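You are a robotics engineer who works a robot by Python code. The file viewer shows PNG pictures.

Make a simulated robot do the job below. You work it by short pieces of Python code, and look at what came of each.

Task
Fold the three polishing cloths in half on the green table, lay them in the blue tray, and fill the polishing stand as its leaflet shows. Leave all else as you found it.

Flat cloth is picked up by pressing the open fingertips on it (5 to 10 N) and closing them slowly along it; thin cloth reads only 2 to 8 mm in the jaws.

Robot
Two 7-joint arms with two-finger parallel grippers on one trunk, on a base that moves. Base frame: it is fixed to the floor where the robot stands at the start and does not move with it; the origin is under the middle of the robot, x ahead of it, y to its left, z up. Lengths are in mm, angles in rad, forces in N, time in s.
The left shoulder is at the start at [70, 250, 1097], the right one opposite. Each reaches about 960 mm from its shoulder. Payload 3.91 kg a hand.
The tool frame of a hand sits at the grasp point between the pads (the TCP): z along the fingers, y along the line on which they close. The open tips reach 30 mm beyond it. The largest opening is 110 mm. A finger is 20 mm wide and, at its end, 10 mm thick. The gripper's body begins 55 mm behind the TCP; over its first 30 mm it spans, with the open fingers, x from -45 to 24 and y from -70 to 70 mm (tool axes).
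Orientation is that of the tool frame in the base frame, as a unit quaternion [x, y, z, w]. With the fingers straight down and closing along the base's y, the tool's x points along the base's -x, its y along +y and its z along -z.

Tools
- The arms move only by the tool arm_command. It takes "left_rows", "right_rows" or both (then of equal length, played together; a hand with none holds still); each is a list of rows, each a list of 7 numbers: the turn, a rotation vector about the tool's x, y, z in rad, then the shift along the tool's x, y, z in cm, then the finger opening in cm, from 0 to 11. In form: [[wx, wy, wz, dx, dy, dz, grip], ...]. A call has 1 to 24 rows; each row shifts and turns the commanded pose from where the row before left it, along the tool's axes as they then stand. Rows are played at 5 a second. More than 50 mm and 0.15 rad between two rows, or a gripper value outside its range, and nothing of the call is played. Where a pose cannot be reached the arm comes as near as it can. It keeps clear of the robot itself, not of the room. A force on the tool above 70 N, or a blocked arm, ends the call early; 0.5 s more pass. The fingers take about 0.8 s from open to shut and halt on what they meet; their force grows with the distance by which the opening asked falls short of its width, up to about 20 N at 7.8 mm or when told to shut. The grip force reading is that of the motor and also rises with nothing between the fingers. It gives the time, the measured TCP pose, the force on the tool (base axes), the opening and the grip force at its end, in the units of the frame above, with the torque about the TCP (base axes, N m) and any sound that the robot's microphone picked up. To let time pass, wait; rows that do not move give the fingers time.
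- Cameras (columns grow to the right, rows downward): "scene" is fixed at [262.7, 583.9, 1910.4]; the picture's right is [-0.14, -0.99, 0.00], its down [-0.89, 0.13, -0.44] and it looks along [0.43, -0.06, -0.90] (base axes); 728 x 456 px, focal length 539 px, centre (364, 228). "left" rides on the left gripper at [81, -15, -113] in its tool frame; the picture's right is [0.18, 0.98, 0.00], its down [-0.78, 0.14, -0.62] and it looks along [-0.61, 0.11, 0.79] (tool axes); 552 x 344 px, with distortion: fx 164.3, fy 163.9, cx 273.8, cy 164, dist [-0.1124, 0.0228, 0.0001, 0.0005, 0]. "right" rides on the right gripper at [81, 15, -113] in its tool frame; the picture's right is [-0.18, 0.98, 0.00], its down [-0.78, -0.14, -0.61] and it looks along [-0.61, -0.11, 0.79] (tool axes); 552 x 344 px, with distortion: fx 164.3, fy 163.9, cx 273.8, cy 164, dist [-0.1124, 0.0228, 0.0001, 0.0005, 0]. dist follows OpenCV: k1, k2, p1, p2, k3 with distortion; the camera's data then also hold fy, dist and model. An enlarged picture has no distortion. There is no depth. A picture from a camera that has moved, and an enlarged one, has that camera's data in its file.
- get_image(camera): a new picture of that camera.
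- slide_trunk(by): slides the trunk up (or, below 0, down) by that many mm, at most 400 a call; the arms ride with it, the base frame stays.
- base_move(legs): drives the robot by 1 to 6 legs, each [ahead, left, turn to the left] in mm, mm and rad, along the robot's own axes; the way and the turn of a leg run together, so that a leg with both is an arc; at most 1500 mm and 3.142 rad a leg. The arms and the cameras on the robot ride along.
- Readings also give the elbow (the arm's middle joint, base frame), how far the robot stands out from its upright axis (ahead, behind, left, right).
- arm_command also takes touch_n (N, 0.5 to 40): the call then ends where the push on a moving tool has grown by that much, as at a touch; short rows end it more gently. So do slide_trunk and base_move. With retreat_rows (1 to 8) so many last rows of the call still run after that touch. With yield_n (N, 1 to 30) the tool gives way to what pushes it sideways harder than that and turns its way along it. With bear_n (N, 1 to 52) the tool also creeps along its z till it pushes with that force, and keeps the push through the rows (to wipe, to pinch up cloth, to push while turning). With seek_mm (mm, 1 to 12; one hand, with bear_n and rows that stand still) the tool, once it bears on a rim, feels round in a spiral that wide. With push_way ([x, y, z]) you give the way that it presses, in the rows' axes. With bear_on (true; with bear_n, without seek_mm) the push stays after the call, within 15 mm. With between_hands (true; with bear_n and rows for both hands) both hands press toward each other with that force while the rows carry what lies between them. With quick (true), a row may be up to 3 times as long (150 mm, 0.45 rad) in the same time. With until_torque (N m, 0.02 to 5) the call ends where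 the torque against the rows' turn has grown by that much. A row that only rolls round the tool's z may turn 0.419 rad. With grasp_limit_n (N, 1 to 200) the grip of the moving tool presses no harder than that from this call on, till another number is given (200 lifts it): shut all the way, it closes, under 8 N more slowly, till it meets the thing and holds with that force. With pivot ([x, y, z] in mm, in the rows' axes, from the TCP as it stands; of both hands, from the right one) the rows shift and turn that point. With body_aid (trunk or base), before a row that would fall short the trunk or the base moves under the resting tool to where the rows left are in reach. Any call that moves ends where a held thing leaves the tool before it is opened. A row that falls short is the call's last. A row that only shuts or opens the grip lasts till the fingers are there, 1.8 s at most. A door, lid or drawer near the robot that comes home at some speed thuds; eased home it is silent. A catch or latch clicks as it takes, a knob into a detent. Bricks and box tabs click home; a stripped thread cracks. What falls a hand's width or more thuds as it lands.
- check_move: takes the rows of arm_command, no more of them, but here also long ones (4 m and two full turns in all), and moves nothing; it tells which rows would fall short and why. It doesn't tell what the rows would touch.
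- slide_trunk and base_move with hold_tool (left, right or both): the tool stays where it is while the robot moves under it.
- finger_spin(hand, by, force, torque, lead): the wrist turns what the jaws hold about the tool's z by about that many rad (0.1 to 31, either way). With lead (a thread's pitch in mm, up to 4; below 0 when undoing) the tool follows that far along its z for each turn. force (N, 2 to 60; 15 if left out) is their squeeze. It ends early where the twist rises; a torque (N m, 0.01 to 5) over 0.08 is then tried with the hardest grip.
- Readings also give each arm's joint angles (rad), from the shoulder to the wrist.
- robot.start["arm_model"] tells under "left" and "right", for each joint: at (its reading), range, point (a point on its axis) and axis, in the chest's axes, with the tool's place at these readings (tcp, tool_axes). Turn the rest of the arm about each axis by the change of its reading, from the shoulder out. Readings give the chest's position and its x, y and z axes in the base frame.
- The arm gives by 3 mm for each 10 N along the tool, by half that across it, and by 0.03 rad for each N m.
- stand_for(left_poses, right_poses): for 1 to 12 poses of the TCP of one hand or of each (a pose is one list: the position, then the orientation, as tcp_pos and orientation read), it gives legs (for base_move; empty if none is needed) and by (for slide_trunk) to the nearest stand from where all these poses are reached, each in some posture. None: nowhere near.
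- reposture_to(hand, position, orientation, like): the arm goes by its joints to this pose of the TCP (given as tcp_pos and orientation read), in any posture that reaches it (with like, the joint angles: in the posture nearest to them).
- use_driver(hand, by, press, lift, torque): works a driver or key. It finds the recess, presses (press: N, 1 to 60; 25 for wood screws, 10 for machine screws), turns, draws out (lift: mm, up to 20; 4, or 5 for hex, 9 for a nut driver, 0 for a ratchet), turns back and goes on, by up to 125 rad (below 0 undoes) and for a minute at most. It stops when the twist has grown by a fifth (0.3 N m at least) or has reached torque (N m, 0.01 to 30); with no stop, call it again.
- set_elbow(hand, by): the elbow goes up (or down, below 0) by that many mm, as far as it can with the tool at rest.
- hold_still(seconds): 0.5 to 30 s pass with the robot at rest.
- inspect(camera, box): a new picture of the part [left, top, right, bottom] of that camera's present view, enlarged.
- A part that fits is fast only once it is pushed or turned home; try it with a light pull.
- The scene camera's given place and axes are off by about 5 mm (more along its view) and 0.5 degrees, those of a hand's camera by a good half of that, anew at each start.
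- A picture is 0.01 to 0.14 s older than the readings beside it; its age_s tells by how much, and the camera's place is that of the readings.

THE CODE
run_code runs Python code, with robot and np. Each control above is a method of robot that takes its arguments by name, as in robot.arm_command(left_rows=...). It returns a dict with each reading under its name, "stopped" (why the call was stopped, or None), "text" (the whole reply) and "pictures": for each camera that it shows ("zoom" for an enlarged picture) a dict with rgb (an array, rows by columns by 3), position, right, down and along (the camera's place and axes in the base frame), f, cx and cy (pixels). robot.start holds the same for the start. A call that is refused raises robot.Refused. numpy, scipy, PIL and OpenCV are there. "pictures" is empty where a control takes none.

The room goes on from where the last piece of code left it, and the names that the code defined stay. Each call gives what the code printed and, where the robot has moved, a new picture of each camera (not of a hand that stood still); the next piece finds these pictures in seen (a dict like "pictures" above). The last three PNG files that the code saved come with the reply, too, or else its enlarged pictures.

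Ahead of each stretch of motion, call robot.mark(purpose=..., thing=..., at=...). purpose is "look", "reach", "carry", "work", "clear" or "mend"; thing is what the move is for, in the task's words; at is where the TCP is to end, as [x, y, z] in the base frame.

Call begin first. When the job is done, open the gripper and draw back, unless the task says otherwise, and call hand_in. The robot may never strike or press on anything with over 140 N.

Request:
begin()

```text
The code runs in /workdir/runs/start0.
t: 0.0
left_tcp_pos: [423.9, 409.1, 1095.0]
left_orientation: [0.003, 1.0, -0.003, 0.0]
left_force: [0.0, 0.0, 0.0]
left_ft_torque: [0.0, 0.0, 0.0]
left_grip_width: 110.1
left_gripper_force: 0.0
left_joint angles: [2.651, 1.304, -2.234, 2.068, 1.977, -1.791, 0.714]
left_elbow: [138.2, 631.9, 1196.9]
right_tcp_pos: [579.1, -51.1, 1106.4]
right_orientation: [0.002, 1.0, 0.002, 0.001]
right_force: [0.0, 0.0, 0.0]
right_ft_torque: [0.0, 0.0, 0.0]
right_grip_width: 110.1
right_gripper_force: 0.0
right_joint angles: [1.993, 0.391, -1.628, 1.552, -1.183, 1.676, -1.969]
right_elbow: [414.9, -384.2, 1250.0]
trunk travel left (down, up): [-532.0, 408.0]
robot x, y, heading: [-4.4, -1.0, -0.004]
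stands out: [630.0, 290.0, 710.0, 450.0]
chest position: [3.6, 1.4, 1096.5]
chest axes: [[1.0, 0.0, -0.0034], [0.0, 1.0, -0.0013], [0.0034, 0.0013, 1.0]]
at 0 s; pictures: scene, right, left
```

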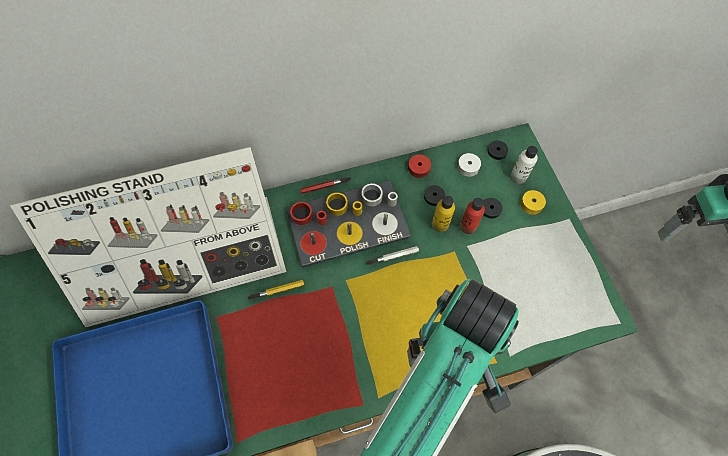

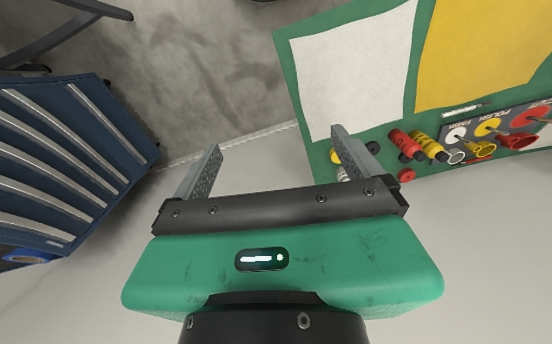

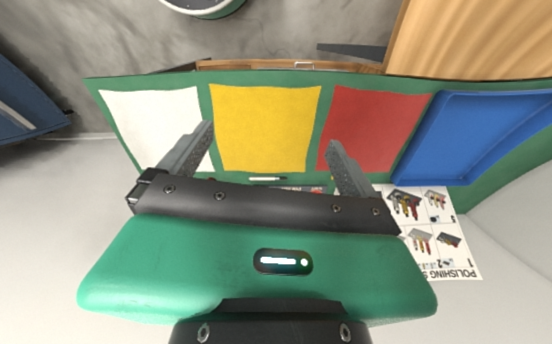

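```python
from PIL import Image
import numpy as np
def save(p,name):
    Image.fromarray(p['rgb']).save(name)
r=robot.inspect(camera='scene',box=[0,140,300,330]); z=r['pictures']['zoom']; save(z,'a.png'); print(z['rgb'].shape, {k:v for k,v in z.items() if k!='rgb'})
r=robot.inspect(camera='scene',box=[280,160,430,275]); save(r['pictures']['zoom'],'b.png')
r=robot.inspect(camera='scene',box=[400,130,570,250]); save(r['pictures']['zoom'],'c.png')
print(robot.start.keys())
print(robot.start['arm_model'])
```

```text
(456, 728, 3) {'position': array([ 262.7,  583.9, 1910.4]), 'right': array([-0.1398, -0.9902,  0.    ]), 'down': array([-0.8915,  0.1258, -0.4352]), 'along': array([ 0.4309, -0.0608, -0.9003]), 'f': 1293.3, 'cx': 873.6, 'cy': 211.2, 'age_s': 0.054}
dict_keys(['stopped', 'text', 't', 'left_tcp_pos', 'left_orientation', 'left_force', 'left_ft_torque', 'left_grip_width', 'left_gripper_force', 'left_joint angles', 'left_elbow', 'right_tcp_pos', 'right_orientation', 'right_force', 'right_ft_torque', 'right_grip_width', 'right_gripper_force', 'right_joint angles', 'right_elbow', 'trunk travel left (down, up)', 'robot x, y, heading', 'stands out', 'chest position', 'chest axes', 'pictures', 'arm_model'])
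{'left': {'at': [2.65028, 1.30324, -2.23455, 2.06909, 1.97816, -1.79001, 0.71332], 'range': [[-1.15192, 2.96706], [-0.40143, 2.56563], [-2.56563, 2.56563], [0.03491, 2.51327], [-2.86234, 2.86234], [-2.00713, 2.00713], [-3.00197, 3.00197]], 'point': [[66.3, 172.9, 0.8], [66.3, 248.5, 0.9], [81.2, 364.2, 29.1], [133.9, 630.0, 102.4], [231.3, 568.7, 136.6], [415.4, 406.7, 192.8], [415.7, 406.6, 137.8]], 'axis': [[0.0, -1.0, -0.0013], [-0.8833, -0.0006, 0.4688], [-0.1239, -0.9641, -0.2348], [0.4172, 0.164, -0.8939], [-0.7317, 0.644, -0.2233], [-0.6602, -0.7511, -0.0028], [-0.0063, 0.0018, 1.0]], 'slides': [False, False, False, False, False, False, False], 'tcp': [416.6, 406.3, 2.8], 'tool_axes': [[-1.0, 0.0078, -0.0063], [0.0078, 1.0, -0.0018], [0.0063, -0.0018, -1.0]]}, 'right': {'at': [1.99317, 0.39183, -1.62892, 1.5523, -1.18403, 1.67499, -1.96838], 'range': [[-1.15192, 2.96706], [-0.40143, 2.56563], [-2.56563, 2.56563], [0.03491, 2.51327], [-2.86234, 2.86234], [-2.00713, 2.00713], [-3.00197, 3.00197]], 'point': [[66.3, -175.9, 0.3], [66.3, -251.5, 0.2], [167.3, -297.3, 46.0], [410.4, -386.0, 154.8], [472.9, -285.6, 175.8], [570.1, -55.3, 204.2], [570.6, -54.9, 149.2]], 'axis': [[0.0, -1.0, -0.0013], [0.413, 0.0012, -0.9107], [0.8417, -0.3824, 0.3812], [-0.3922, 0.0524, 0.9184], [0.3866, 0.9153, 0.1129], [-0.921, 0.3896, -0.0047], [0.0079, 0.0064, -0.9999]], 'slides': [False, False, False, False, False, False, False], 'tcp': [571.6, -54.1, 14.2], 'tool_axes': [[-1.0, 0.0027, -0.0078], [0.0026, 1.0, 0.0065], [0.0079, 0.0064, -0.9999]]}}
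at 0 s; pictures: a.png, b.png, c.png
```

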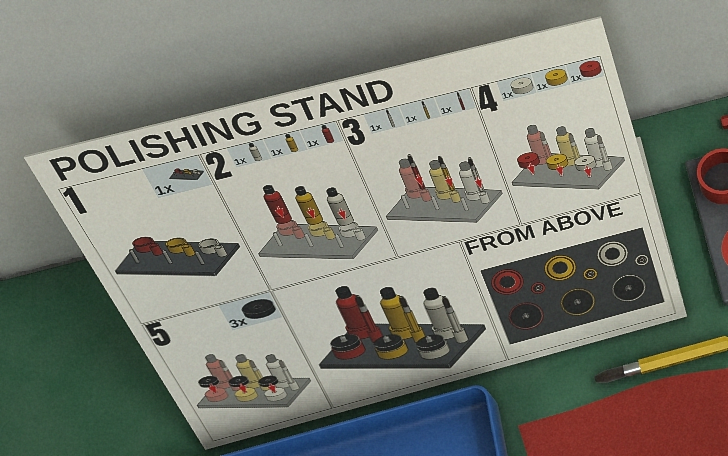

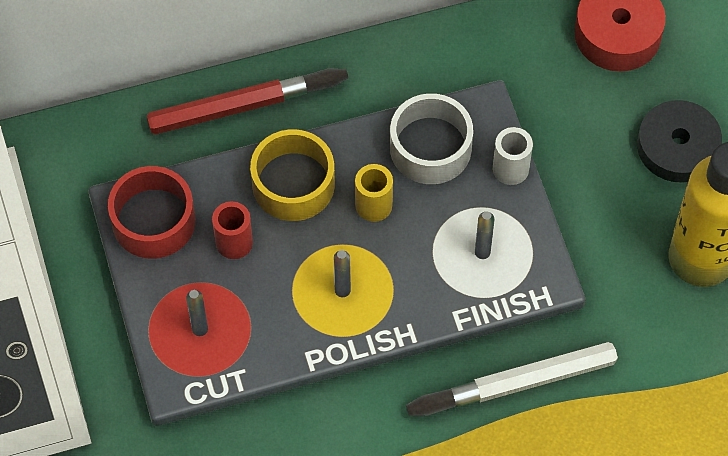

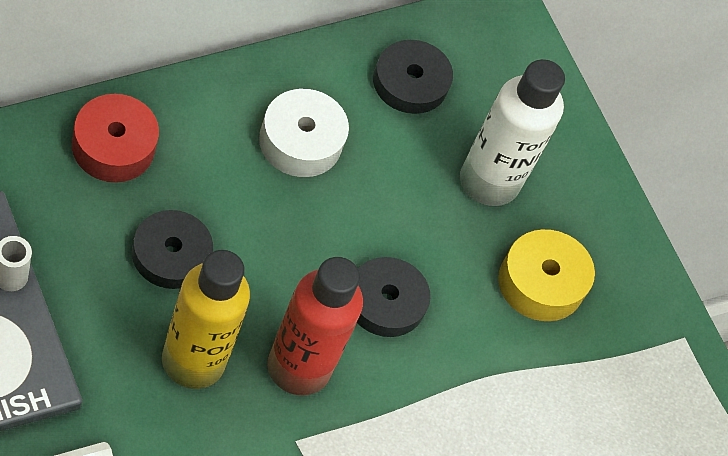

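```python
for n,b in zip('abc',[[75,165,195,260],[180,155,275,235],[60,230,290,325]]):
    r=robot.inspect(camera='scene',box=b); save(r['pictures']['zoom'],n+'.png')
```

```text
at 0 s; pictures: a.png, b.png, c.png
```

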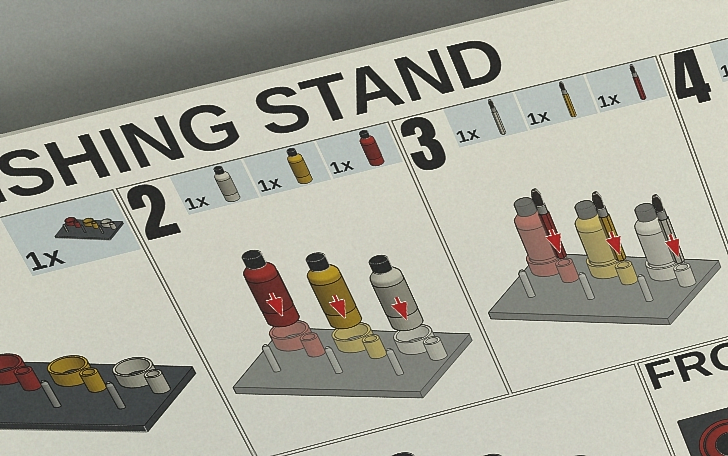

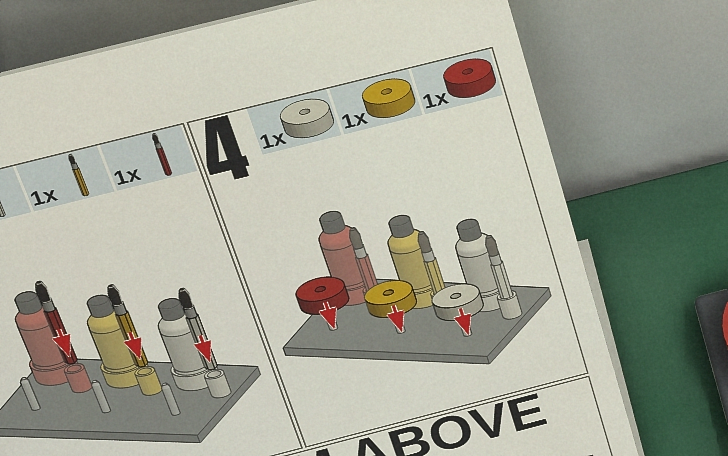

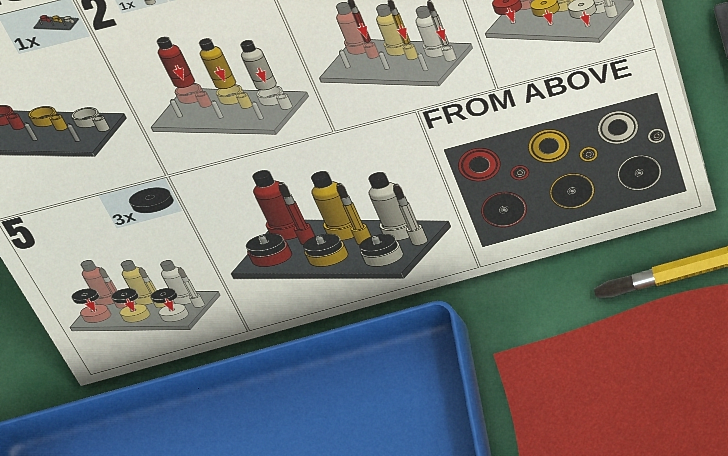

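```python
import cv2
from scipy.spatial.transform import Rotation as R
S0=robot.start['pictures']
for k,p in S0.items(): print(k,{a:v for a,v in p.items() if a!='rgb'})
zR=robot.inspect(camera='right',box=[262,0,552,200])['pictures']['zoom']; save(zR,'a.png'); print({a:v for a,v in zR.items() if a!='rgb'})
zL=robot.inspect(camera='left',box=[70,30,330,200])['pictures']['zoom']; save(zL,'b.png'); print({a:v for a,v in zL.items() if a!='rgb'})
zL2=robot.inspect(camera='left',box=[290,30,552,200])['pictures']['zoom']; save(zL2,'c.png'); print({a:v for a,v in zL2.items() if a!='rgb'})
```

```text
scene {'position': array([ 262.7,  583.9, 1910.4]), 'right': array([-0.1398, -0.9902,  0.    ]), 'down': array([-0.8915,  0.1258, -0.4352]), 'along': array([ 0.4309, -0.0608, -0.9003]), 'f': 538.9, 'cx': 364.0, 'cy': 228.0, 'age_s': 0.054}
right {'position': array([ 499.3,  -36.2, 1218.3]), 'right': array([0.1809, 0.9835, 0.0047]), 'down': array([ 0.7741, -0.1454,  0.6161]), 'along': array([ 0.6066, -0.1078, -0.7877]), 'f': 164.3, 'cx': 273.8, 'cy': 164.0, 'fy': 163.9, 'dist': array([-1.124e-01,  2.280e-02,  1.000e-04,  5.000e-04,  0.000e+00]), 'model': 'radial', 'age_s': 0.028}
left {'position': array([ 343.4,  395.5, 1207.9]), 'right': array([-0.1702,  0.9853, -0.0037]), 'down': array([0.7767, 0.1366, 0.6149]), 'along': array([ 0.6065,  0.1018, -0.7886]), 'f': 164.3, 'cx': 273.8, 'cy': 164.0, 'fy': 163.9, 'dist': array([-1.124e-01,  2.280e-02,  1.000e-04,  5.000e-04,  0.000e+00]), 'model': 'radial', 'age_s': 0.033}
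{'position': array([ 499.3,  -36.2, 1218.3]), 'right': array([0.1809, 0.9835, 0.0047]), 'down': array([ 0.7741, -0.1454,  0.6161]), 'along': array([ 0.6066, -0.1078, -0.7877]), 'f': 246.8, 'cx': 52.5, 'cy': 285.9, 'age_s': 0.028}
{'position': array([ 343.4,  395.5, 1207.9]), 'right': array([-0.1702,  0.9853, -0.0037]), 'down': array([0.7767, 0.1366, 0.6149]), 'along': array([ 0.6065,  0.1018, -0.7886]), 'f': 288.9, 'cx': 430.1, 'cy': 273.0, 'age_s': 0.033}
{'position': array([ 343.4,  395.5, 1207.9]), 'right': array([-0.1702,  0.9853, -0.0037]), 'down': array([0.7767, 0.1366, 0.6149]), 'along': array([ 0.6065,  0.1018, -0.7886]), 'f': 291.9, 'cx': -14.5, 'cy': 274.9, 'age_s': 0.033}
at 0 s; pictures: a.png, b.png, c.png
```

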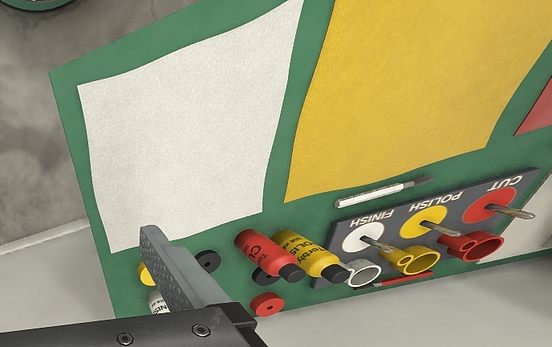

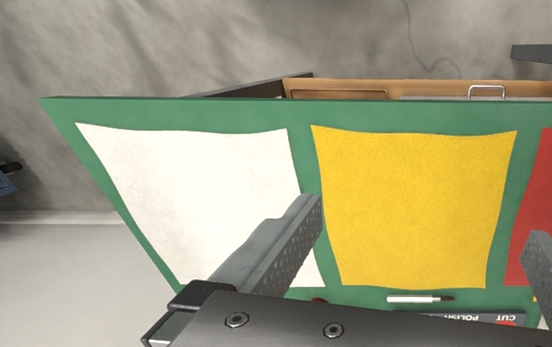

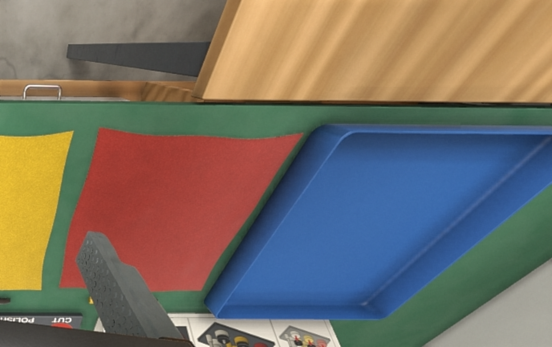

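```python
def ray(p,u,v):
    if 'dist' in p and p.get('dist') is not None:
        K=np.array([[p['f'],0,p['cx']],[0,p.get('fy',p['f']),p['cy']],[0,0,1.]])
        xy=cv2.undistortPointsIter(np.array([[[u,v]]],float),K,np.array(p['dist'],float),None,None,(3,100,1e-9))[0,0]
    else:
        xy=[(u-p['cx'])/p['f'],(v-p['cy'])/p['f']]
    d=np.array(p['along'])+xy[0]*np.array(p['right'])+xy[1]*np.array(p['down'])
    return np.array(p['position'],float),d/np.linalg.norm(d)
def onz(p,u,v,z):
    o,d=ray(p,u,v); return o+d*(z-o[2])/d[2]
def tri(*obs):
    A=np.zeros((3,3));b=np.zeros(3);rs=[]
    for p,u,v in obs:
        o,d=ray(p,u,v);M=np.eye(3)-np.outer(d,d);A+=M;b+=M@o;rs.append((o,M))
    x=np.linalg.solve(A,b)
    return x,[round(float(np.linalg.norm(M@(x-o))),1) for o,M in rs]
def proj(p,X):
    X=np.atleast_2d(np.array(X,float))-np.array(p['position'])
    c=np.stack([X@np.array(p['right']),X@np.array(p['down']),X@np.array(p['along'])],1)
    x=c[:,0]/c[:,2];y=c[:,1]/c[:,2]
    if p.get('dist') is not None:
        k1,k2,p1,p2,k3=p['dist'];r2=x*x+y*y;f=1+k1*r2+k2*r2*r2
        x,y=x*f+2*p1*x*y+p2*(r2+2*x*x),y*f+p1*(r2+2*y*y)+2*p2*x*y
    return np.stack([p['cx']+p['f']*x,p['cy']+p.get('fy',p['f'])*y],1)
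np.set_printoptions(precision=1,suppress=True)
sc=S0['scene']
print('white near right',tri((sc,621,323),(zR,77,85),(zL,75,122)))
print('table corner',tri((sc,637,331),(zR,49,72),(zL,39,98)))
print('white far right',tri((sc,569,219),(zR,110,252)))
print('white far left',tri((sc,468,246),(zR,262,213)))
print('yellow far right',tri((sc,456,252),(zR,284,203),(zL,340,287)))
print('yellow far left',tri((sc,346,280),(zR,487,147),(zL,486,288)))
print('red near left',tri((sc,236,441),(zL2,304,132)))
print('red near right',tri((sc,363,404),(zL2,100,128)))
print('red far left',tri((sc,216,318),(zL2,201,290)))
print('red far right',tri((sc,333,287),(zL2,61,287)))
zs=[robot.inspect(camera='scene',box=b)['pictures']['zoom'] for b in ([440,205,650,365],[200,240,480,450],[30,280,260,456])]
for z,n in zip(zs,'abc'): save(z,n+'.png')
```

```text
white near right (array([491.8,   0.5, 823.8]), [13.8, 6.8, 13.5])
table corner (array([472.7, -30.4, 818.8]), [14.8, 7.8, 13.8])
white far right (array([757.5,  33.1, 795.6]), [4.4, 4.4])
white far left (array([716.7, 285.7, 813.3]), [4.9, 4.9])
yellow far right (array([700.3, 306.4, 822.2]), [12.0, 5.0, 12.2])
yellow far left (array([668.4, 560.7, 816.5]), [5.1, 7.1, 10.4])
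red near left (array([368.7, 815.8, 795.9]), [10.1, 10.1])
red near right (array([409.8, 564.3, 766.3]), [6.5, 6.5])
red far left (array([628.8, 850.7, 794.3]), [1.5, 1.5])
red far right (array([667.5, 594.6, 789.6]), [1.5, 1.5])
at 0 s; pictures: a.png, b.png, c.png
```

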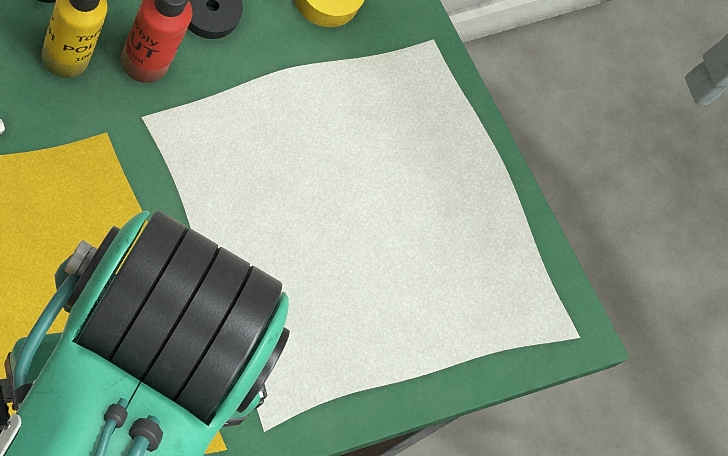

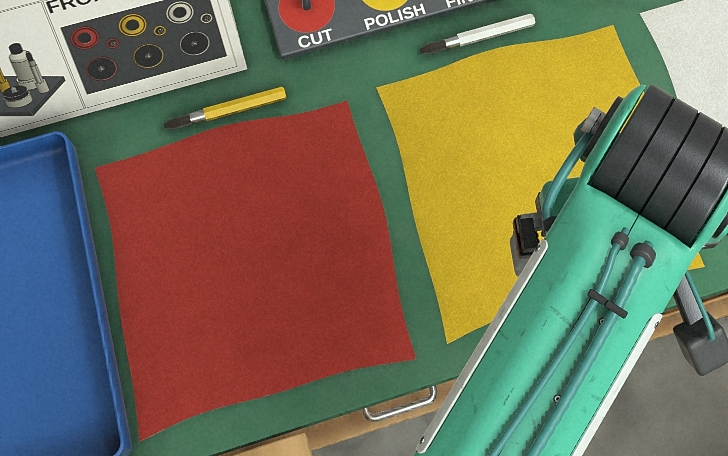

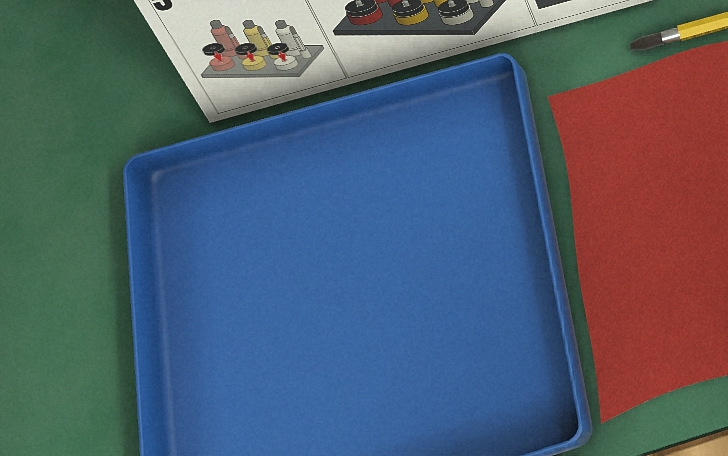

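```python
def zoom(cam,box): return robot.inspect(camera=cam,box=[int(b) for b in box])['pictures']['zoom']
def zat(cam,X,w=121,p=None):
    p=p or robot.get_image(camera=cam)['pictures'][cam]
    u,v=proj(p,X)[0]; H,W=p['rgb'].shape[:2]; h=w*H/W
    l=min(max(u-w/2,0),W-w); t=min(max(v-h/2,0),H-h)
    return zoom(cam,[l,t,l+w,t+h])
def grid(p,name,step=50,scale=1.5,pts=None):
    im=cv2.resize(np.ascontiguousarray(p['rgb']),None,fx=scale,fy=scale,interpolation=cv2.INTER_CUBIC)
    H,W=p['rgb'].shape[:2]
    if step:
        for x in range(0,W,step):
            for y in range(0,H,step):
                cv2.drawMarker(im,(int((x+.5)*scale),int((y+.5)*scale)),(0,255,255),cv2.MARKER_CROSS,5,1)
            cv2.putText(im,str(x),(int(x*scale)+2,12),0,0.4,(255,0,255),1)
        for y in range(0,H,step): cv2.putText(im,str(y),(2,int(y*scale)+12),0,0.4,(255,0,255),1)
    if pts is not None:
        for u,v in proj(p,pts):
            if abs(u)<5000 and abs(v)<5000: cv2.circle(im,(int(round((u+.5)*scale*16-8)),int(round((v+.5)*scale*16-8))),16,(255,0,255),-1,cv2.LINE_AA,4)
    Image.fromarray(im).save(name)
Z={}
Z['st1']=zoom('scene',[285,175,406,251]); Z['st2']=zoom('scene',[295,200,416,276]); Z['p1']=zoom('scene',[400,137,521,213]); Z['p2']=zoom('scene',[425,165,546,241]); Z['p3']=zoom('scene',[450,135,571,211]); Z['br']=zoom('scene',[230,250,351,326]); Z['bw']=zoom('scene',[330,220,451,296])
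save(Z['st1'],'a.png'); save(Z['st2'],'b.png'); save(zoom('scene',[230,380,400,456]),'c.png')
print('wood',tri((zs[1],305,433),(zL2,203,98)))
for q in [(203,98),(240,0),(551,104),(551,0)]: print(onz(zL2,*q,780))
print('leg foot',onz(zL2,67,52,0))
for q in [(161,0),(175,11),(200,16),(225,11),(243,0)]: print('base',onz(S0['left'],*q,200),onz(S0['left'],*q,300))
```

```text
wood (array([354.1, 669.4, 787. ]), [7.6, 7.6])
[346.7 672.4 780. ]
[258.1 655.3 780. ]
[ 277.5 1110.3  780. ]
[201.9 981.2 780. ]
leg foot [310.7 657.    0. ]
base [ 238.4 -169.1  200. ] [ 248.8 -113.1  300. ]
base [ 271.3 -108.1  200. ] [278.4 -58.1 300. ]
base [276.6  14.4 200. ] [283.3  52.2 300. ]
base [241.2 136.4 200. ] [251.4 162.1 300. ]
base [187.1 218.6 200. ] [202.6 236.2 300. ]
at 0 s; pictures: a.png, b.png, c.png
```

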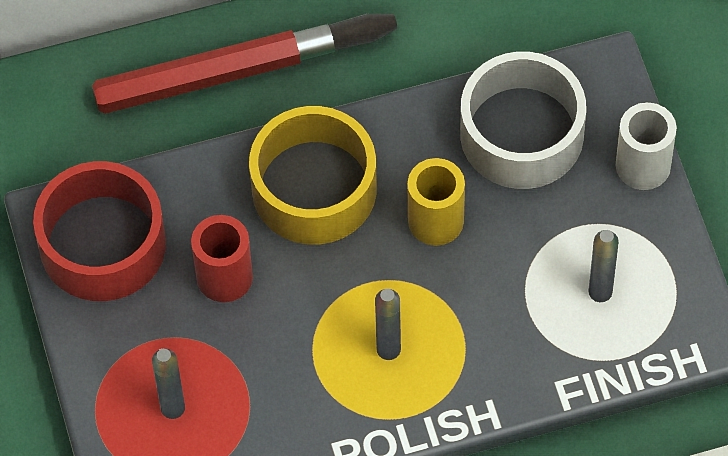

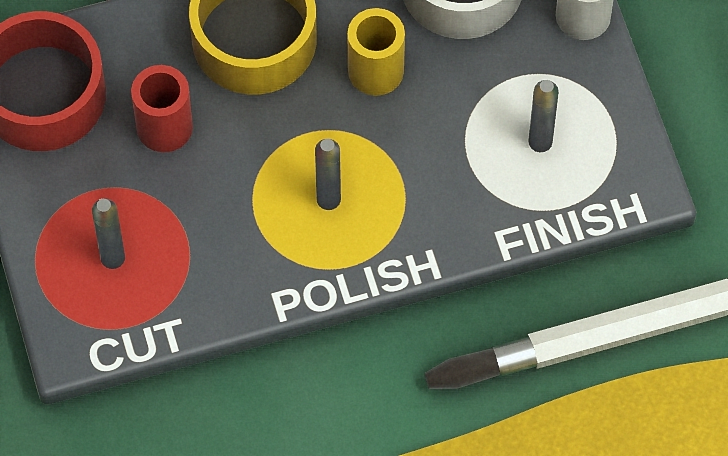

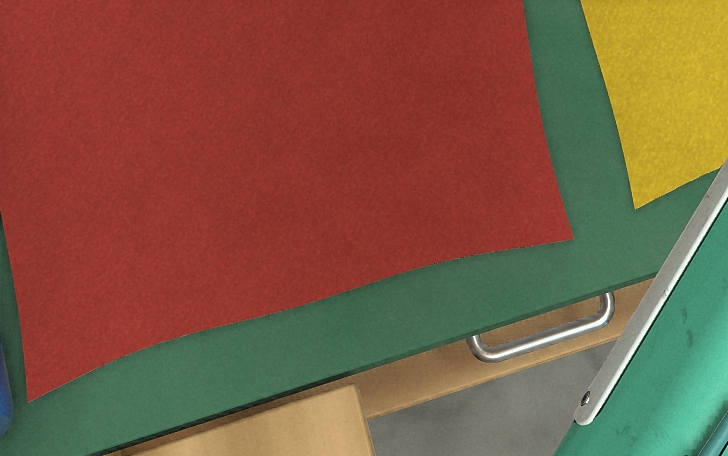

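```python
P0=dict(wNR=[492,0,810],wFR=[750,35,810],wFL=[716,286,810],wNL=[455,255,810],yNR=[440,280,810],yFR=[703,306,810],yFL=[668,560,810],yNL=[410,535,810],rNR=[400,565,810],rFR=[660,595,810],rFL=[623,846,810],rNL=[366,812,810],tab=[472,-30,810])
def sheet(cam,names,P,w,fn,cs=160):
    tiles=[];out={}
    full=robot.get_image(camera=cam)['pictures'][cam]
    for n in names:
        z=zat(cam,P[n],w,full); u,v=proj(z,P[n])[0]
        H,W=z['rgb'].shape[:2]
        l=int(min(max(u-cs/2,0),W-cs));t=int(min(max(v-cs/2,0),H-cs))
        c=cv2.resize(np.ascontiguousarray(z['rgb'][t:t+cs,l:l+cs]),(240,240),interpolation=cv2.INTER_CUBIC)
        cv2.putText(c,n,(3,14),0,0.5,(255,0,255),1); tiles.append(c); out[n]=(z,l,t,cs/240,len(tiles)-1)
    while len(tiles)%4: tiles.append(np.zeros((240,240,3),np.uint8))
    Image.fromarray(np.vstack([np.hstack(tiles[i:i+4]) for i in range(0,len(tiles),4)])).save(fn)
    return out
def pick(sh,n,x,y):
    z,l,t,s,i=sh[n]; x-=240*(i%4); y-=240*(i//4)
    return (z,l+(x+.5)*s-.5,t+(y+.5)*s-.5)
shS=sheet('scene',[n for n in P0 if n!='yNR'],P0,121,'a.png')
shL=sheet('left',[n for n in P0 if n not in('wFL','wFR')],P0,92,'b.png')
shR=sheet('right',['wNR','wFR','wFL','yFR','yFL','rFR','tab'],P0,92,'c.png')
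```

```text
at 0 s; pictures: a.png, b.png, c.png
```

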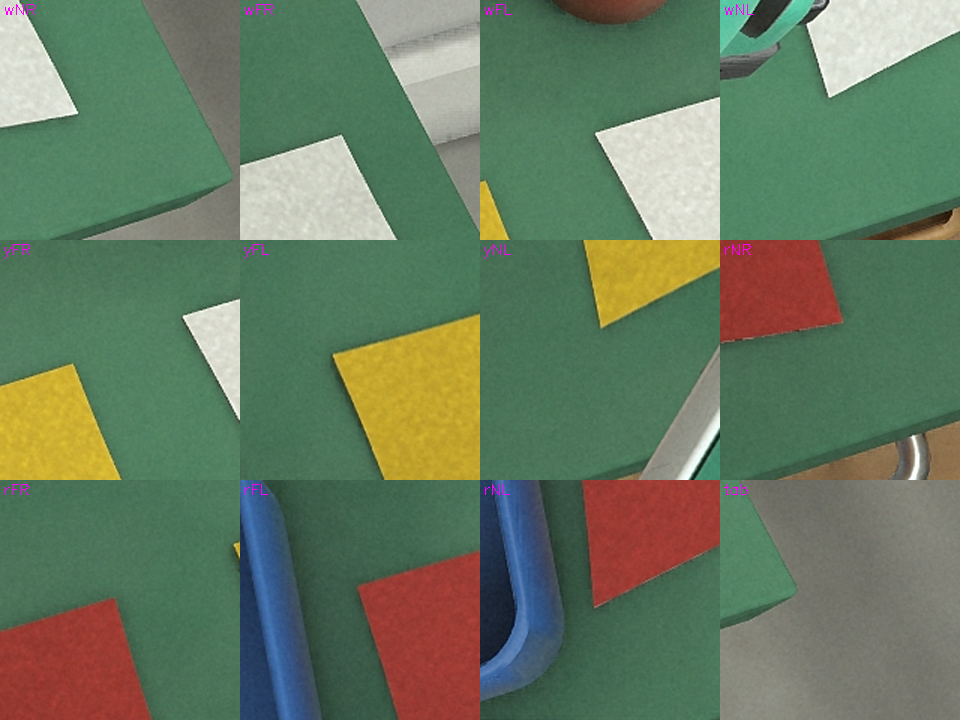

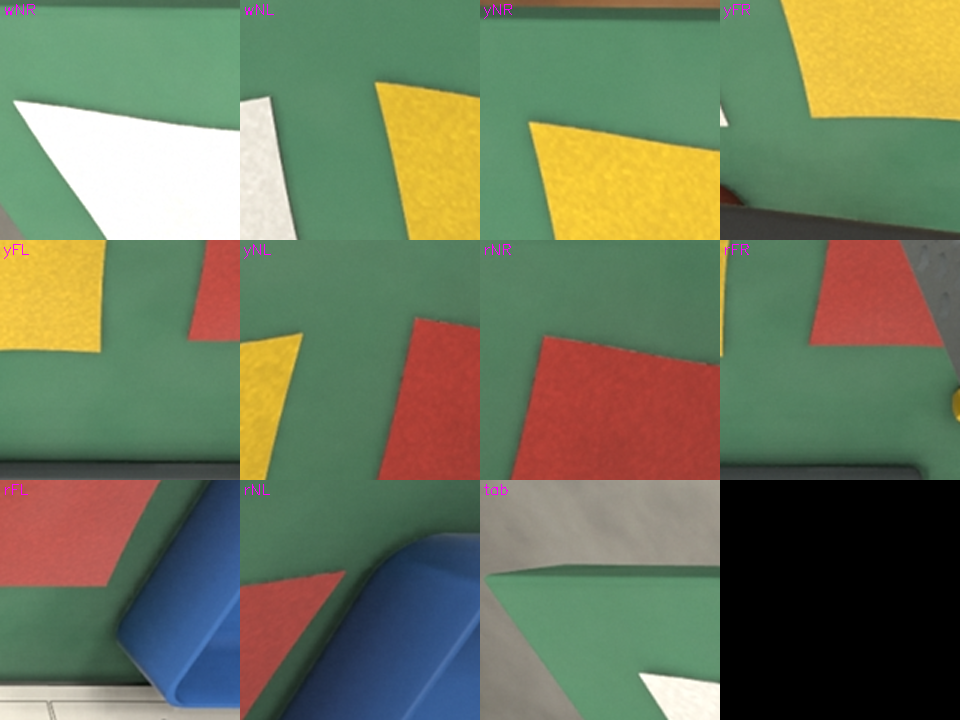

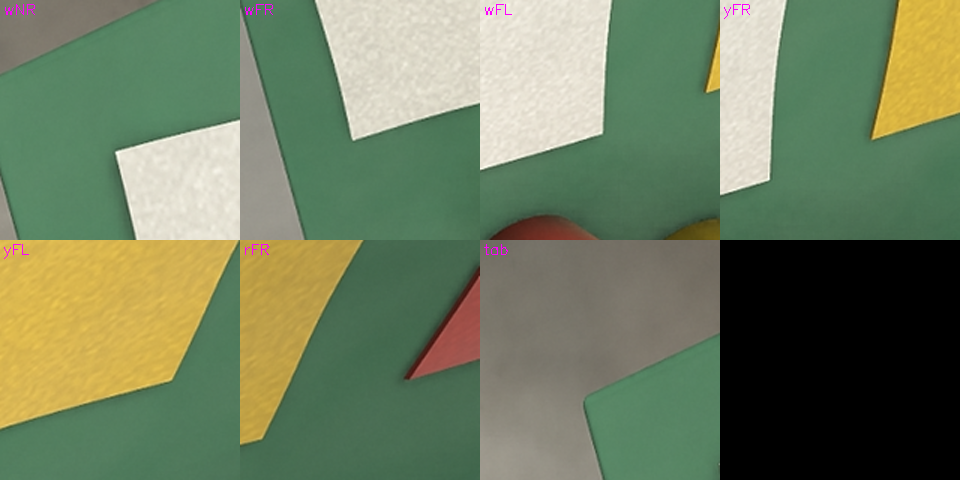

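```python
from scipy.optimize import least_squares
OBS=[]
for n,(x,y) in dict(wNR=(78,113),wFR=(342,135),wFL=(595,133),wNL=(829,97),yFR=(73,364),yFL=(333,354),yNL=(601,328),rNR=(843,322),rFR=(116,598),rFL=(358,586),rNL=(595,607)).items(): OBS.append(('scene',n)+pick(shS,n,x,y))
for n,(x,y) in dict(wNR=(13,100),wNL=(270,96),yNR=(529,122),yFR=(812,117),yFL=(100,352),yNL=(302,333),rNR=(544,336),rFR=(810,345),rFL=(107,586),rNL=(347,571)).items(): OBS.append(('left',n)+pick(shL,n,x,y))
for n,(x,y) in dict(wNR=(115,151),wFR=(353,140),wFL=(603,133),yFR=(872,140),yFL=(172,380),rFR=(408,379)).items(): OBS.append(('right',n)+pick(shR,n,x,y))
def corr(p,c):
    q=dict(p); A=np.stack([p['right'],p['down'],p['along']],1)
    U,_,Vt=np.linalg.svd(A); A=U@Vt
    q['position']=np.array(p['position'])+A@c[:3]
    B=A@R.from_rotvec(c[3:6]).as_matrix()
    q['right'],q['down'],q['along']=B.T
    return q
names=sorted({o[1] for o in OBS}); cams=['scene','left','right']
def res(x):
    C={k:x[6*i:6*i+6] for i,k in enumerate(cams)}; z=x[18]; r=[]
    for cam,n,p,u,v in OBS:
        i=names.index(n); X=[x[19+2*i],x[20+2*i],z]
        r+=list((proj(corr(p,C[cam]),X)[0]-[u,v])/1.5)
    r+=list(C['scene'][:3]/[4,4,7])+list(C['scene'][3:]/0.007)
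    for k in cams[1:]: r+=list(C[k][:3]/4)+list(C[k][3:]/0.007)
    return np.array(r)
x0=np.r_[np.zeros(18),810,np.concatenate([P0[n][:2] for n in names])]
s=least_squares(res,x0,x_scale='jac'); x=s.x
np.set_printoptions(precision=3); 
for i,k in enumerate(cams): print(k,x[6*i:6*i+6])
np.set_printoptions(precision=1)
cov=np.linalg.inv(s.jac.T@s.jac); print('z',x[18],np.sqrt(cov[18,18]),'cost',s.cost); print(s.fun)
CAL={k:x[6*i:6*i+6].copy() for i,k in enumerate(cams)}
PT={n:np.array([x[19+2*i],x[20+2*i],x[18]]) for i,n in enumerate(names)}
for n in PT: print(n,PT[n])
for c in 'wyr': print(c,[round(np.linalg.norm(PT[c+a]-PT[c+b]),1) for a,b in [('NR','NL'),('FR','FL'),('NR','FR'),('NL','FL')]])
```

```text
scene [ 3.371 -0.657 -4.387 -0.002  0.01  -0.009]
left [ 2.701  3.377  5.144 -0.004  0.005  0.005]
right [-1.171 -3.4   -3.193  0.005 -0.003 -0.006]
z 822.5257444654188 4.652856431524642 cost 10.870917095037852
[ 0.3 -0.  -0.2  0.2  0.2  0.  -0.1  0.2  0.  -0.2 -1.2  0.8  0.3 -0.2
  0.3 -0.2  0.4 -0.7 -0.1  0.2 -0.  -0.1  0.4  0.1 -0.1  0.2  0.  -0.
 -0.5  0.4  0.4 -0.6  0.5 -0.   0.4 -0.  -1.1  0.1 -0.3  0.1  0.  -0.1
 -0.  -0.1 -0.2  0.2  0.3  0.2  0.4 -0.3 -1.5 -0.1  1.2  0.1  0.8 -0.2
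 -0.6 -0.3  1.4 -1.2  0.7  0.8  1.3 -0.5  0.6  0.7 -0.3 -0.8 -0.8  0.7
 -0.4 -0.8]
rFL [615.6 828.5 822.5]
rFR [651.6 580.8 822.5]
rNL [365.1 794.6 822.5]
rNR [401.  547.6 822.5]
wFL [705.4 275.1 822.5]
wFR [741.2  28.1 822.5]
wNL [454.9 242.  822.5]
wNR [490.9  -5.5 822.5]
yFL [660.9 552.3 822.5]
yFR [696.4 304.7 822.5]
yNL [409.9 518.2 822.5]
yNR [446.1 271.  822.5]
w [np.float64(250.2), np.float64(249.6), np.float64(252.5), np.float64(252.6)]
y [np.float64(249.8), np.float64(250.2), np.float64(252.5), np.float64(253.3)]
r [np.float64(249.6), np.float64(250.3), np.float64(252.8), np.float64(252.8)]
at 0 s; pictures: none, as the robot has not moved
```

```python
TH=0.144; Wv=np.array([np.cos(TH),np.sin(TH),0]); Uv=np.array([-np.sin(TH),np.cos(TH),0]); Zv=np.array([0,0,1.])
def T(w,u,z): return w*Wv+u*Uv+z*Zv
def wu(X): X=np.array(X); return np.stack([X@Wv,X@Uv,X[...,2]],-1)
ZT=821
def cs(p): return corr(p,CAL['scene'])
for n in PT: print(n,wu(PT[n]))
cl=corr(zL2,CAL['left'])
print('tray FR rim',[ (wu(a),b) for a,b in [tri((cs(zs[2]),512,55),(cl,212,317))]])
print('tray FL rim',[ (wu(a),b) for a,b in [tri((cs(zs[2]),128,158),(cl,384,318))]])
print('tray NR rim',[ (wu(a),b) for a,b in [tri((cs(zs[2]),588,440),(cl,328,126))]])
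print('tray floor FL',[ (wu(a),b) for a,b in [tri((cs(zs[2]),156,176),(cl,367,305))]])
print('wood',[ (wu(a),b) for a,b in [tri((cs(zs[1]),305,433),(cl,203,98))]])
print('table corner',wu(onz(cs(sc),637,331,ZT)), wu(onz(cs(sc),528,123,ZT)))
for k,n in zip(['p1','p2','p3'],'abc'): grid(Z[k],n+'.png',step=0,scale=1)
```

```text
rFL [728.1 731.6 822.5]
rFR [728.2 481.3 822.5]
rNL [475.3 733.9 822.5]
rNR [475.4 484.3 822.5]
wFL [737.6 171.1 822.5]
wFR [737.5 -78.5 822.5]
wNL [484.9 174.3 822.5]
wNR [485.  -75.9 822.5]
yFL [733.3 451.8 822.5]
yFR [732.9 201.6 822.5]
yNL [480.  454.  822.5]
yNR [480.4 204.2 822.5]
tray FR rim [(array([758.5, 746.3, 856.1]), [1.4, 1.4])]
tray FL rim [(array([ 752.3, 1036.8,  860.7]), [1.4, 1.4])]
tray NR rim [(array([465.1, 742.5, 836.4]), [0.2, 0.2])]
tray floor FL [(array([ 743.8, 1028.1,  835.6]), [0.5, 0.5])]
wood [(array([442.7, 594.6, 821.1]), [0.0, 0.0])]
table corner [ 461.4 -101.4  821. ] [1011.4  -96.2  821. ]
at 0 s; pictures: a.png, b.png, c.png
```

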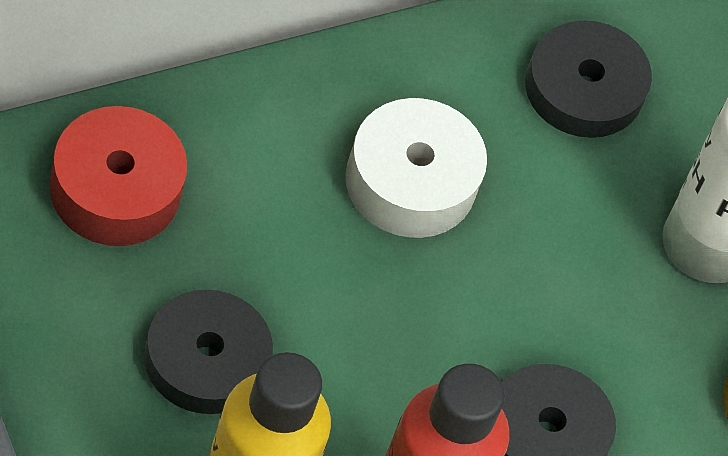

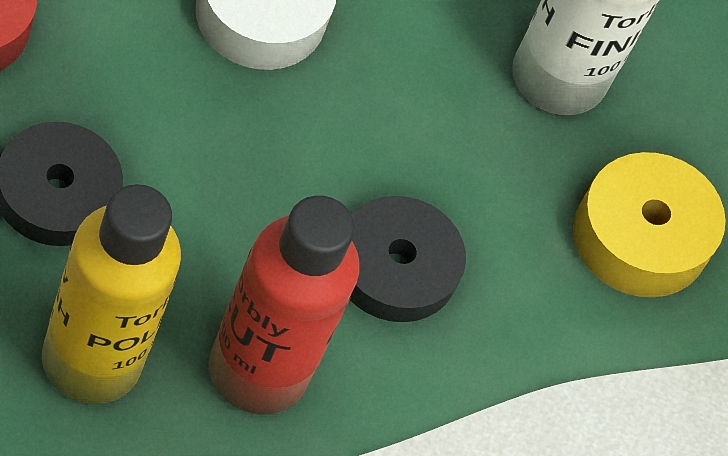

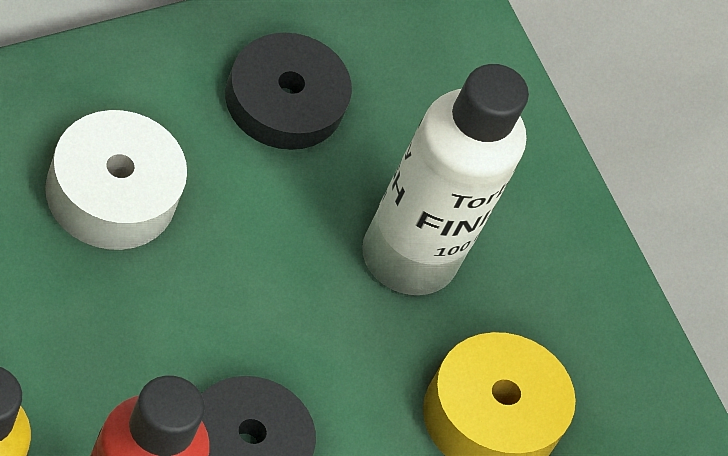

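```python
def O(p,u,v,h): return wu(onz(cs(p),u,v,ZT+h))
def height(p,base,top):
    # base: 3D point (table coords) ; top pixel -> height of closest approach on the vertical
    o,d=ray(cs(p),*top); B=T(*base); t=((B-o)[:2]@d[:2])/(d[:2]@d[:2]); X=o+t*d; return X[2]-ZT, np.linalg.norm((X-B)[:2])
b=O(Z['p2'],92,360,0);print('Y bottle',b,height(Z['p2'],b,(139,213)),'dia',np.linalg.norm(O(Z['p2'],42,355,0)-O(Z['p2'],143,365,0)))
b=O(Z['p2'],259,370,0);print('R bottle',b,height(Z['p2'],b,(320,225)))
b=O(Z['p3'],412,252,0);print('W bottle',b,height(Z['p3'],b,(497,91)))
for n,p,t,bt,l,r in [('Rpad',Z['p1'],(120,162),(116,189),(54,162),(187,162)),('Wpad',Z['p1'],(420,154),(412,181),(354,154),(487,154)),('Ypad',Z['p2'],(656,212),(642,237),(588,212),(725,212)),('K1',Z['p1'],(210,344),(207,360),(148,344),(272,344)),('K2',Z['p2'],(402,251),(397,267),(339,251),(466,251)),('K3',Z['p1'],(591,70),(586,86),(531,70),(652,70))]:
    b=O(p,*bt,0);h=height(p,b,t)[0];print(n,b,round(h,1),'dia',np.linalg.norm(O(p,*l,h)-O(p,*r,h)).round(1))
print('hole',np.linalg.norm(O(Z['p1'],406,154,22)-O(Z['p1'],435,154,22)))
HB=10
for n,p,bt,t in [('pegR',Z['st2'],(112,258),(104,205)),('pegY',Z['st2'],(329,199),(328,145)),('pegW',Z['st2'],(541,142),(546,86)),('ringR',Z['st1'],(104,244),(98,218)),('ringY',Z['st1'],(314,188),(313,161)),('ringW',Z['st1'],(521,134),(523,106)),('tubeR',Z['st1'],(224,276),(220,240)),('tubeY',Z['st1'],(436,220),(436,183)),('tubeW',Z['st1'],(644,164),(648,127))]:
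    b=O(p,*bt,HB);print(n,b,height(p,b,t))
print('ring in',np.linalg.norm(O(Z['st1'],259,161,33)-O(Z['st1'],367,161,33)),'tube in',np.linalg.norm(O(Z['st1'],417,183,40)-O(Z['st1'],455,183,40)),'peg',np.linalg.norm(O(Z['st1'],377,330,30)-O(Z['st1'],401,330,30)))
print('red brush',O(Z['st1'],97,96,6),O(Z['st1'],297,47,6),O(Z['st1'],332,37,6),O(Z['st1'],397,21,6), np.linalg.norm(O(Z['st1'],195,56,6)-O(Z['st1'],203,89,6)))
print('stand',O(Z['st2'],42,395,10),O(Z['st2'],695,213,10),O(Z['st1'],5,194,10),O(Z['st1'],631,31,10))
for h in (30,40): print('tray',O(zs[2],512,55,h),O(zs[2],128,158,h),O(zs[2],588,440,h),O(zs[2],140,455,h),O(zs[2],320,105,h),O(zs[2],558,250,h))
print('leaflet',O(sc,87,326,0),O(sc,286,271,0))
save(Z['br'],'a.png');save(Z['bw'],'b.png')
```

```text
Y bottle [803.5 210.5 821. ] (np.float64(115.6782359704307), np.float64(0.021334018375095003)) dia 38.114048884238834
R bottle [782.5 151.2 821. ] (np.float64(114.53367706659265), np.float64(0.34045728136452597))
W bottle [872.6 -11.1 821. ] (np.float64(113.0480879608723), np.float64(0.27732230818353754))
Rpad [958.5 208.4 821. ] 19.7 dia 52.2
Wpad [930.2  93.6 821. ] 19.5 dia 52.4
Ypad [795.7 -11.5 821. ] 19.6 dia 52.3
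K1 [875.4 199.2 821. ] 12.4 dia 47.6
K2 [809.2  84.5 821. ] 12.2 dia 48.4
K3 [953.5   9.5 821. ] 11.0 dia 48.8
hole 11.393634999623705
pegR [833.4 496.9 831. ] (np.float64(55.74013226423176), np.float64(0.4631226509548302))
pegY [834.8 414.1 831. ] (np.float64(55.441330778766314), np.float64(0.16122059118588078))
pegW [836.  331.6 831. ] (np.float64(55.77517777367348), np.float64(0.38029525657763535))
ringR [905.8 505.4 831. ] (np.float64(31.287834671304836), np.float64(0.2866861083065022))
ringY [907.5 423.5 831. ] (np.float64(31.40621878719162), np.float64(0.31913220687865074))
ringW [908.7 341.3 831. ] (np.float64(31.770957219714546), np.float64(0.20050065139710432))
tubeR [880.6 465.4 831. ] (np.float64(39.514151056225046), np.float64(0.23291428668340095))
tubeY [881.9 382.7 831. ] (np.float64(39.64927236672838), np.float64(0.05001792946581714))
tubeW [883.5 299.9 831. ] (np.float64(38.91104424801938), np.float64(0.2349665770660263))
ring in 40.20026200739683 tube in 14.019485639270208 peg 8.739904343374906
red brush [971.  493.2 827. ] [971.3 413.5 827. ] [972.  399.3 827. ] [972.1 373.  827. ] 15.12247668272609
stand [787.8 533.9 831. ] [792.6 285.3 831. ] [936.6 536.6 831. ] [940.9 287.2 831. ]
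tray [759.3 748.  851. ] [ 757.5 1041.   851. ] [463.6 739.7 851. ] [ 540.2 1041.2  851. ] [759.6 897.1 851. ] [599.4 738.2 851. ]
tray [755.4 746.  861. ] [ 753.6 1036.3  861. ] [462.5 737.8 861. ] [ 538.3 1036.4  861. ] [755.6 893.7 861. ] [597.  736.3 861. ]
leaflet [782.6 989.  821. ] [789.6 569.6 821. ]
at 0 s; pictures: a.png, b.png
```

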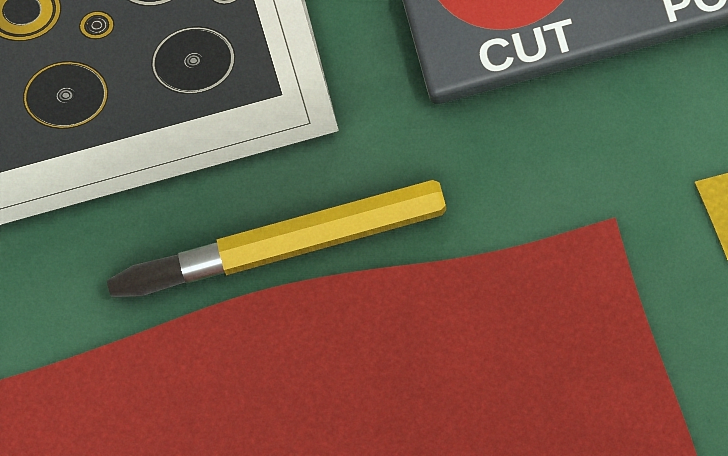

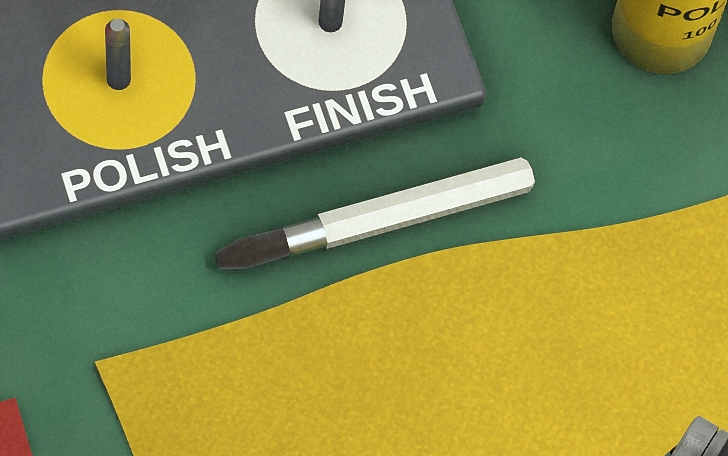

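```python
AM=robot.start['arm_model']
def fk(hand,q,full=False):
    m=AM[hand]; Rm=np.eye(3); t=np.zeros(3); pts=[];axs=[]
    for i in range(7):
        a=np.array(m['axis'][i]);a=a/np.linalg.norm(a);p=np.array(m['point'][i])
        pts.append(Rm@p+t);axs.append(Rm@a)
        Ri=R.from_rotvec(a*(q[i]-m['at'][i])).as_matrix()
        t=Rm@(p-Ri@p)+t; Rm=Rm@Ri
    P=Rm@np.array(m['tcp'])+t; Rt=Rm@np.array(m['tool_axes']).T
    return (P,Rt,np.array(pts),np.array(axs)) if full else (P,Rt)
def ik(hand,P,Rt,q0,it=60,mar=0.08):
    lo,hi=np.array(AM[hand]['range']).T; lo=lo+mar;hi=hi-mar; q=np.clip(np.array(q0,float),lo,hi)
    for _ in range(it):
        p,r,pts,axs=fk(hand,q,True)
        e=np.r_[(P-p)/300,R.from_matrix(Rt@r.T).as_rotvec()]
        if np.linalg.norm(e)<1e-3: break
        J=np.vstack([np.cross(axs,p-pts).T/300,axs.T]); w=np.ones(7)
        for _ in range(2):
            Jw=J*w; dq=w*(Jw.T@np.linalg.solve(Jw@Jw.T+2e-3*np.eye(6),e))
            w=np.where(((q<=lo+1e-6)&(dq<0))|((q>=hi-1e-6)&(dq>0)),0,w)
        n=np.abs(dq).max(); q=np.clip(q+dq*min(1,0.3/max(n,1e-9)),lo,hi)
    p,r,pts,axs=fk(hand,q,True)
    return q,np.linalg.norm(P-p),np.linalg.norm(R.from_matrix(Rt@r.T).as_rotvec()),pts
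TF=np.stack([Wv,Uv,Zv],1)
R0=TF@np.diag([-1.,1,-1])
def Rz(a): return R.from_rotvec([0,0,a]).as_matrix()
def ori(yaw=0,lean=0,az=0):
    # yaw about vertical from default (closing along u); lean: fingers tip towards table direction az (0=+w)
    ax=Rz(az)@(-Uv)
    return R.from_rotvec(ax*lean).as_matrix()@Rz(yaw)@R0
def chest(w,u,h,z=1096.5):
    Rc=Rz(TH+h); return T(w,u,z)+Rc@np.array([8,2.4,0]),Rc
def tryik(hand,st,Pt,Rt,q0):
    c,Rc=chest(*st); q,e,a,pts=ik(hand,Rc.T@(T(*Pt)-c),Rc.T@Rt,q0)
    return q,e,a,wu(Rc@pts[3]+c),pts[3]
qL=np.array(robot.start['left_joint angles']);qR=np.array(robot.start['right_joint angles'])
np.set_printoptions(precision=2)
def test(st,seq,q0=None,verbose=True):
    ql,qr=q0 or (qL,qR)
    for nm,w,uc,z,lean in seq:
        ql,el,al,eL,_=tryik('left',st,(w,uc+100,z),ori(-np.pi/2,lean),ql); qr,er,ar,eR,_=tryik('right',st,(w,uc-100,z),ori(np.pi/2,lean),qr)
        if verbose: print(nm,'L',round(el),ql,eL.round(),'R',round(er),qr,eR.round())
    return ql,qr
q=test((40,190,0),[('w0',505,49,851,0),('w1',690,49,855,0),('y0',500,329,851,0),('y1',690,329,855,0)])
for st in [(150,285,0.4),(200,285,0.5),(200,285,0.7)]:
    print(st); test(st,[('r0',495,609,851,0),('r1',690,609,855,0),('t',720,889,980,0.5),('t',610,889,860,0.6),('t',490,889,860,0.3)],q)
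```

```text
w0 L 0 [ 1.9   0.13 -2.07  1.87  1.79 -1.06  0.03] [ 494.  474. 1219.] R 54 [ 2.12  0.63 -2.49  2.34 -1.84  0.93 -2.92] [ 404. -285. 1256.]
w1 L 0 [ 1.77  0.06 -2.04  1.25  1.92 -1.21 -0.49] [ 508.  448. 1168.] R 82 [ 2.04  0.51 -2.49  1.97 -1.9   0.8  -2.92] [ 438. -243. 1244.]
y0 L 0 [ 2.05  0.84 -2.33  2.19  1.62 -1.08 -0.36] [ 367.  728. 1214.] R 42 [ 1.64  0.32 -1.79  1.93 -1.66  1.39 -2.92] [ 500. -165. 1121.]
y1 L 0 [ 1.9   0.61 -2.22  1.55  1.88 -1.14 -0.78] [ 438.  656. 1195.] R 39 [ 1.72  0.26 -1.9   1.65 -1.81  1.21 -2.92] [ 503. -142. 1148.]
(150, 285, 0.4)
r0 L 0 [ 2.04  0.86 -2.32  2.12  1.65 -1.09 -0.85] [ 235.  912. 1210.] R 0 [ 1.66  0.13 -1.8   1.96 -1.57  1.33 -2.5 ] [ 695.  209. 1128.]
r1 L 0 [ 1.86  0.49 -2.17  1.49  1.9  -1.15 -1.12] [ 375.  840. 1191.] R 23 [ 1.66  0.34 -1.82  1.62 -1.52  1.35 -2.92] [ 712.  128. 1127.]
t L 0 [ 1.88  0.81 -2.03  1.1   1.96 -0.98 -1.77] [ 269.  908. 1179.] R 56 [ 1.88 -0.32 -1.98  0.93 -1.59  1.31 -2.92] [ 590.  356. 1203.]
t L 0 [ 1.81  1.12 -2.13  1.5   1.78 -0.64 -1.69] [ 154.  942. 1134.] R 48 [ 1.37 -0.32 -1.55  1.12 -2.36  1.61 -2.92] [ 596.  361. 1026.]
t L 0 [ 1.99  1.3  -2.23  1.67  1.68 -1.01 -1.66] [  79.  941. 1136.] R 111 [ 1.54 -0.32 -1.73  1.14 -1.76  1.56 -2.57] [ 603.  363. 1085.]
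(200, 285, 0.5)
r0 L 0 [ 2.04  0.82 -2.31  2.18  1.63 -1.08 -0.84] [ 238.  912. 1215.] R 0 [ 1.66  0.15 -1.8   2.08 -1.6   1.34 -2.29] [ 753.  257. 1127.]
r1 L 0 [ 1.87  0.44 -2.16  1.57  1.87 -1.13 -1.09] [ 382.  848. 1197.] R 0 [ 1.67  0.4  -1.83  1.8  -1.53  1.34 -2.83] [ 780.  159. 1129.]
t L 0 [ 1.88  0.78 -2.01  1.18  1.95 -0.97 -1.76] [ 268.  912. 1182.] R 18 [ 1.85 -0.32 -1.91  0.93 -1.63  1.44 -2.92] [ 632.  402. 1193.]
t L 0 [ 1.8   1.08 -2.11  1.55  1.77 -0.64 -1.7 ] [ 155.  939. 1134.] R 50 [ 1.46 -0.32 -1.67  1.08 -2.17  1.71 -2.72] [ 640.  407. 1053.]
t L 0 [ 1.96  1.26 -2.21  1.71  1.69 -1.   -1.68] [  81.  934. 1140.] R 81 [ 1.29 -0.32 -1.42  1.2  -2.13  1.84 -2.57] [631. 402. 999.]
(200, 285, 0.7)
r0 L 0 [ 1.95  0.55 -2.19  2.02  1.71 -1.07 -0.94] [ 221.  886. 1217.] R 0 [ 1.67  0.35 -1.84  2.22 -1.63  1.33 -2.15] [ 785.  297. 1132.]
r1 L 0 [ 1.79  0.17 -2.06  1.36  1.91 -1.19 -1.21] [ 360.  814. 1177.] R 0 [ 1.71  0.67 -1.88  1.97 -1.56  1.32 -2.73] [ 815.  172. 1136.]
t L 0 [ 1.76  0.44 -1.86  0.91  1.98 -1.03 -1.87] [ 277.  876. 1163.] R 0 [ 1.83 -0.07 -1.88  1.07 -1.67  1.53 -2.9 ] [ 683.  426. 1195.]
t L 0 [ 1.67  0.77 -1.95  1.37  1.83 -0.69 -1.78] [ 154.  920. 1120.] R 0 [ 1.71 -0.22 -2.    1.21 -1.79  1.51 -2.56] [ 642.  470. 1144.]
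t L 0 [ 1.81  0.93 -2.08  1.55  1.78 -0.97 -1.73] [  86.  922. 1150.] R 0 [ 1.66 -0.27 -1.84  1.25 -1.63  1.5  -2.49] [ 625.  483. 1127.]
at 0 s; pictures: none, as the robot has not moved
```

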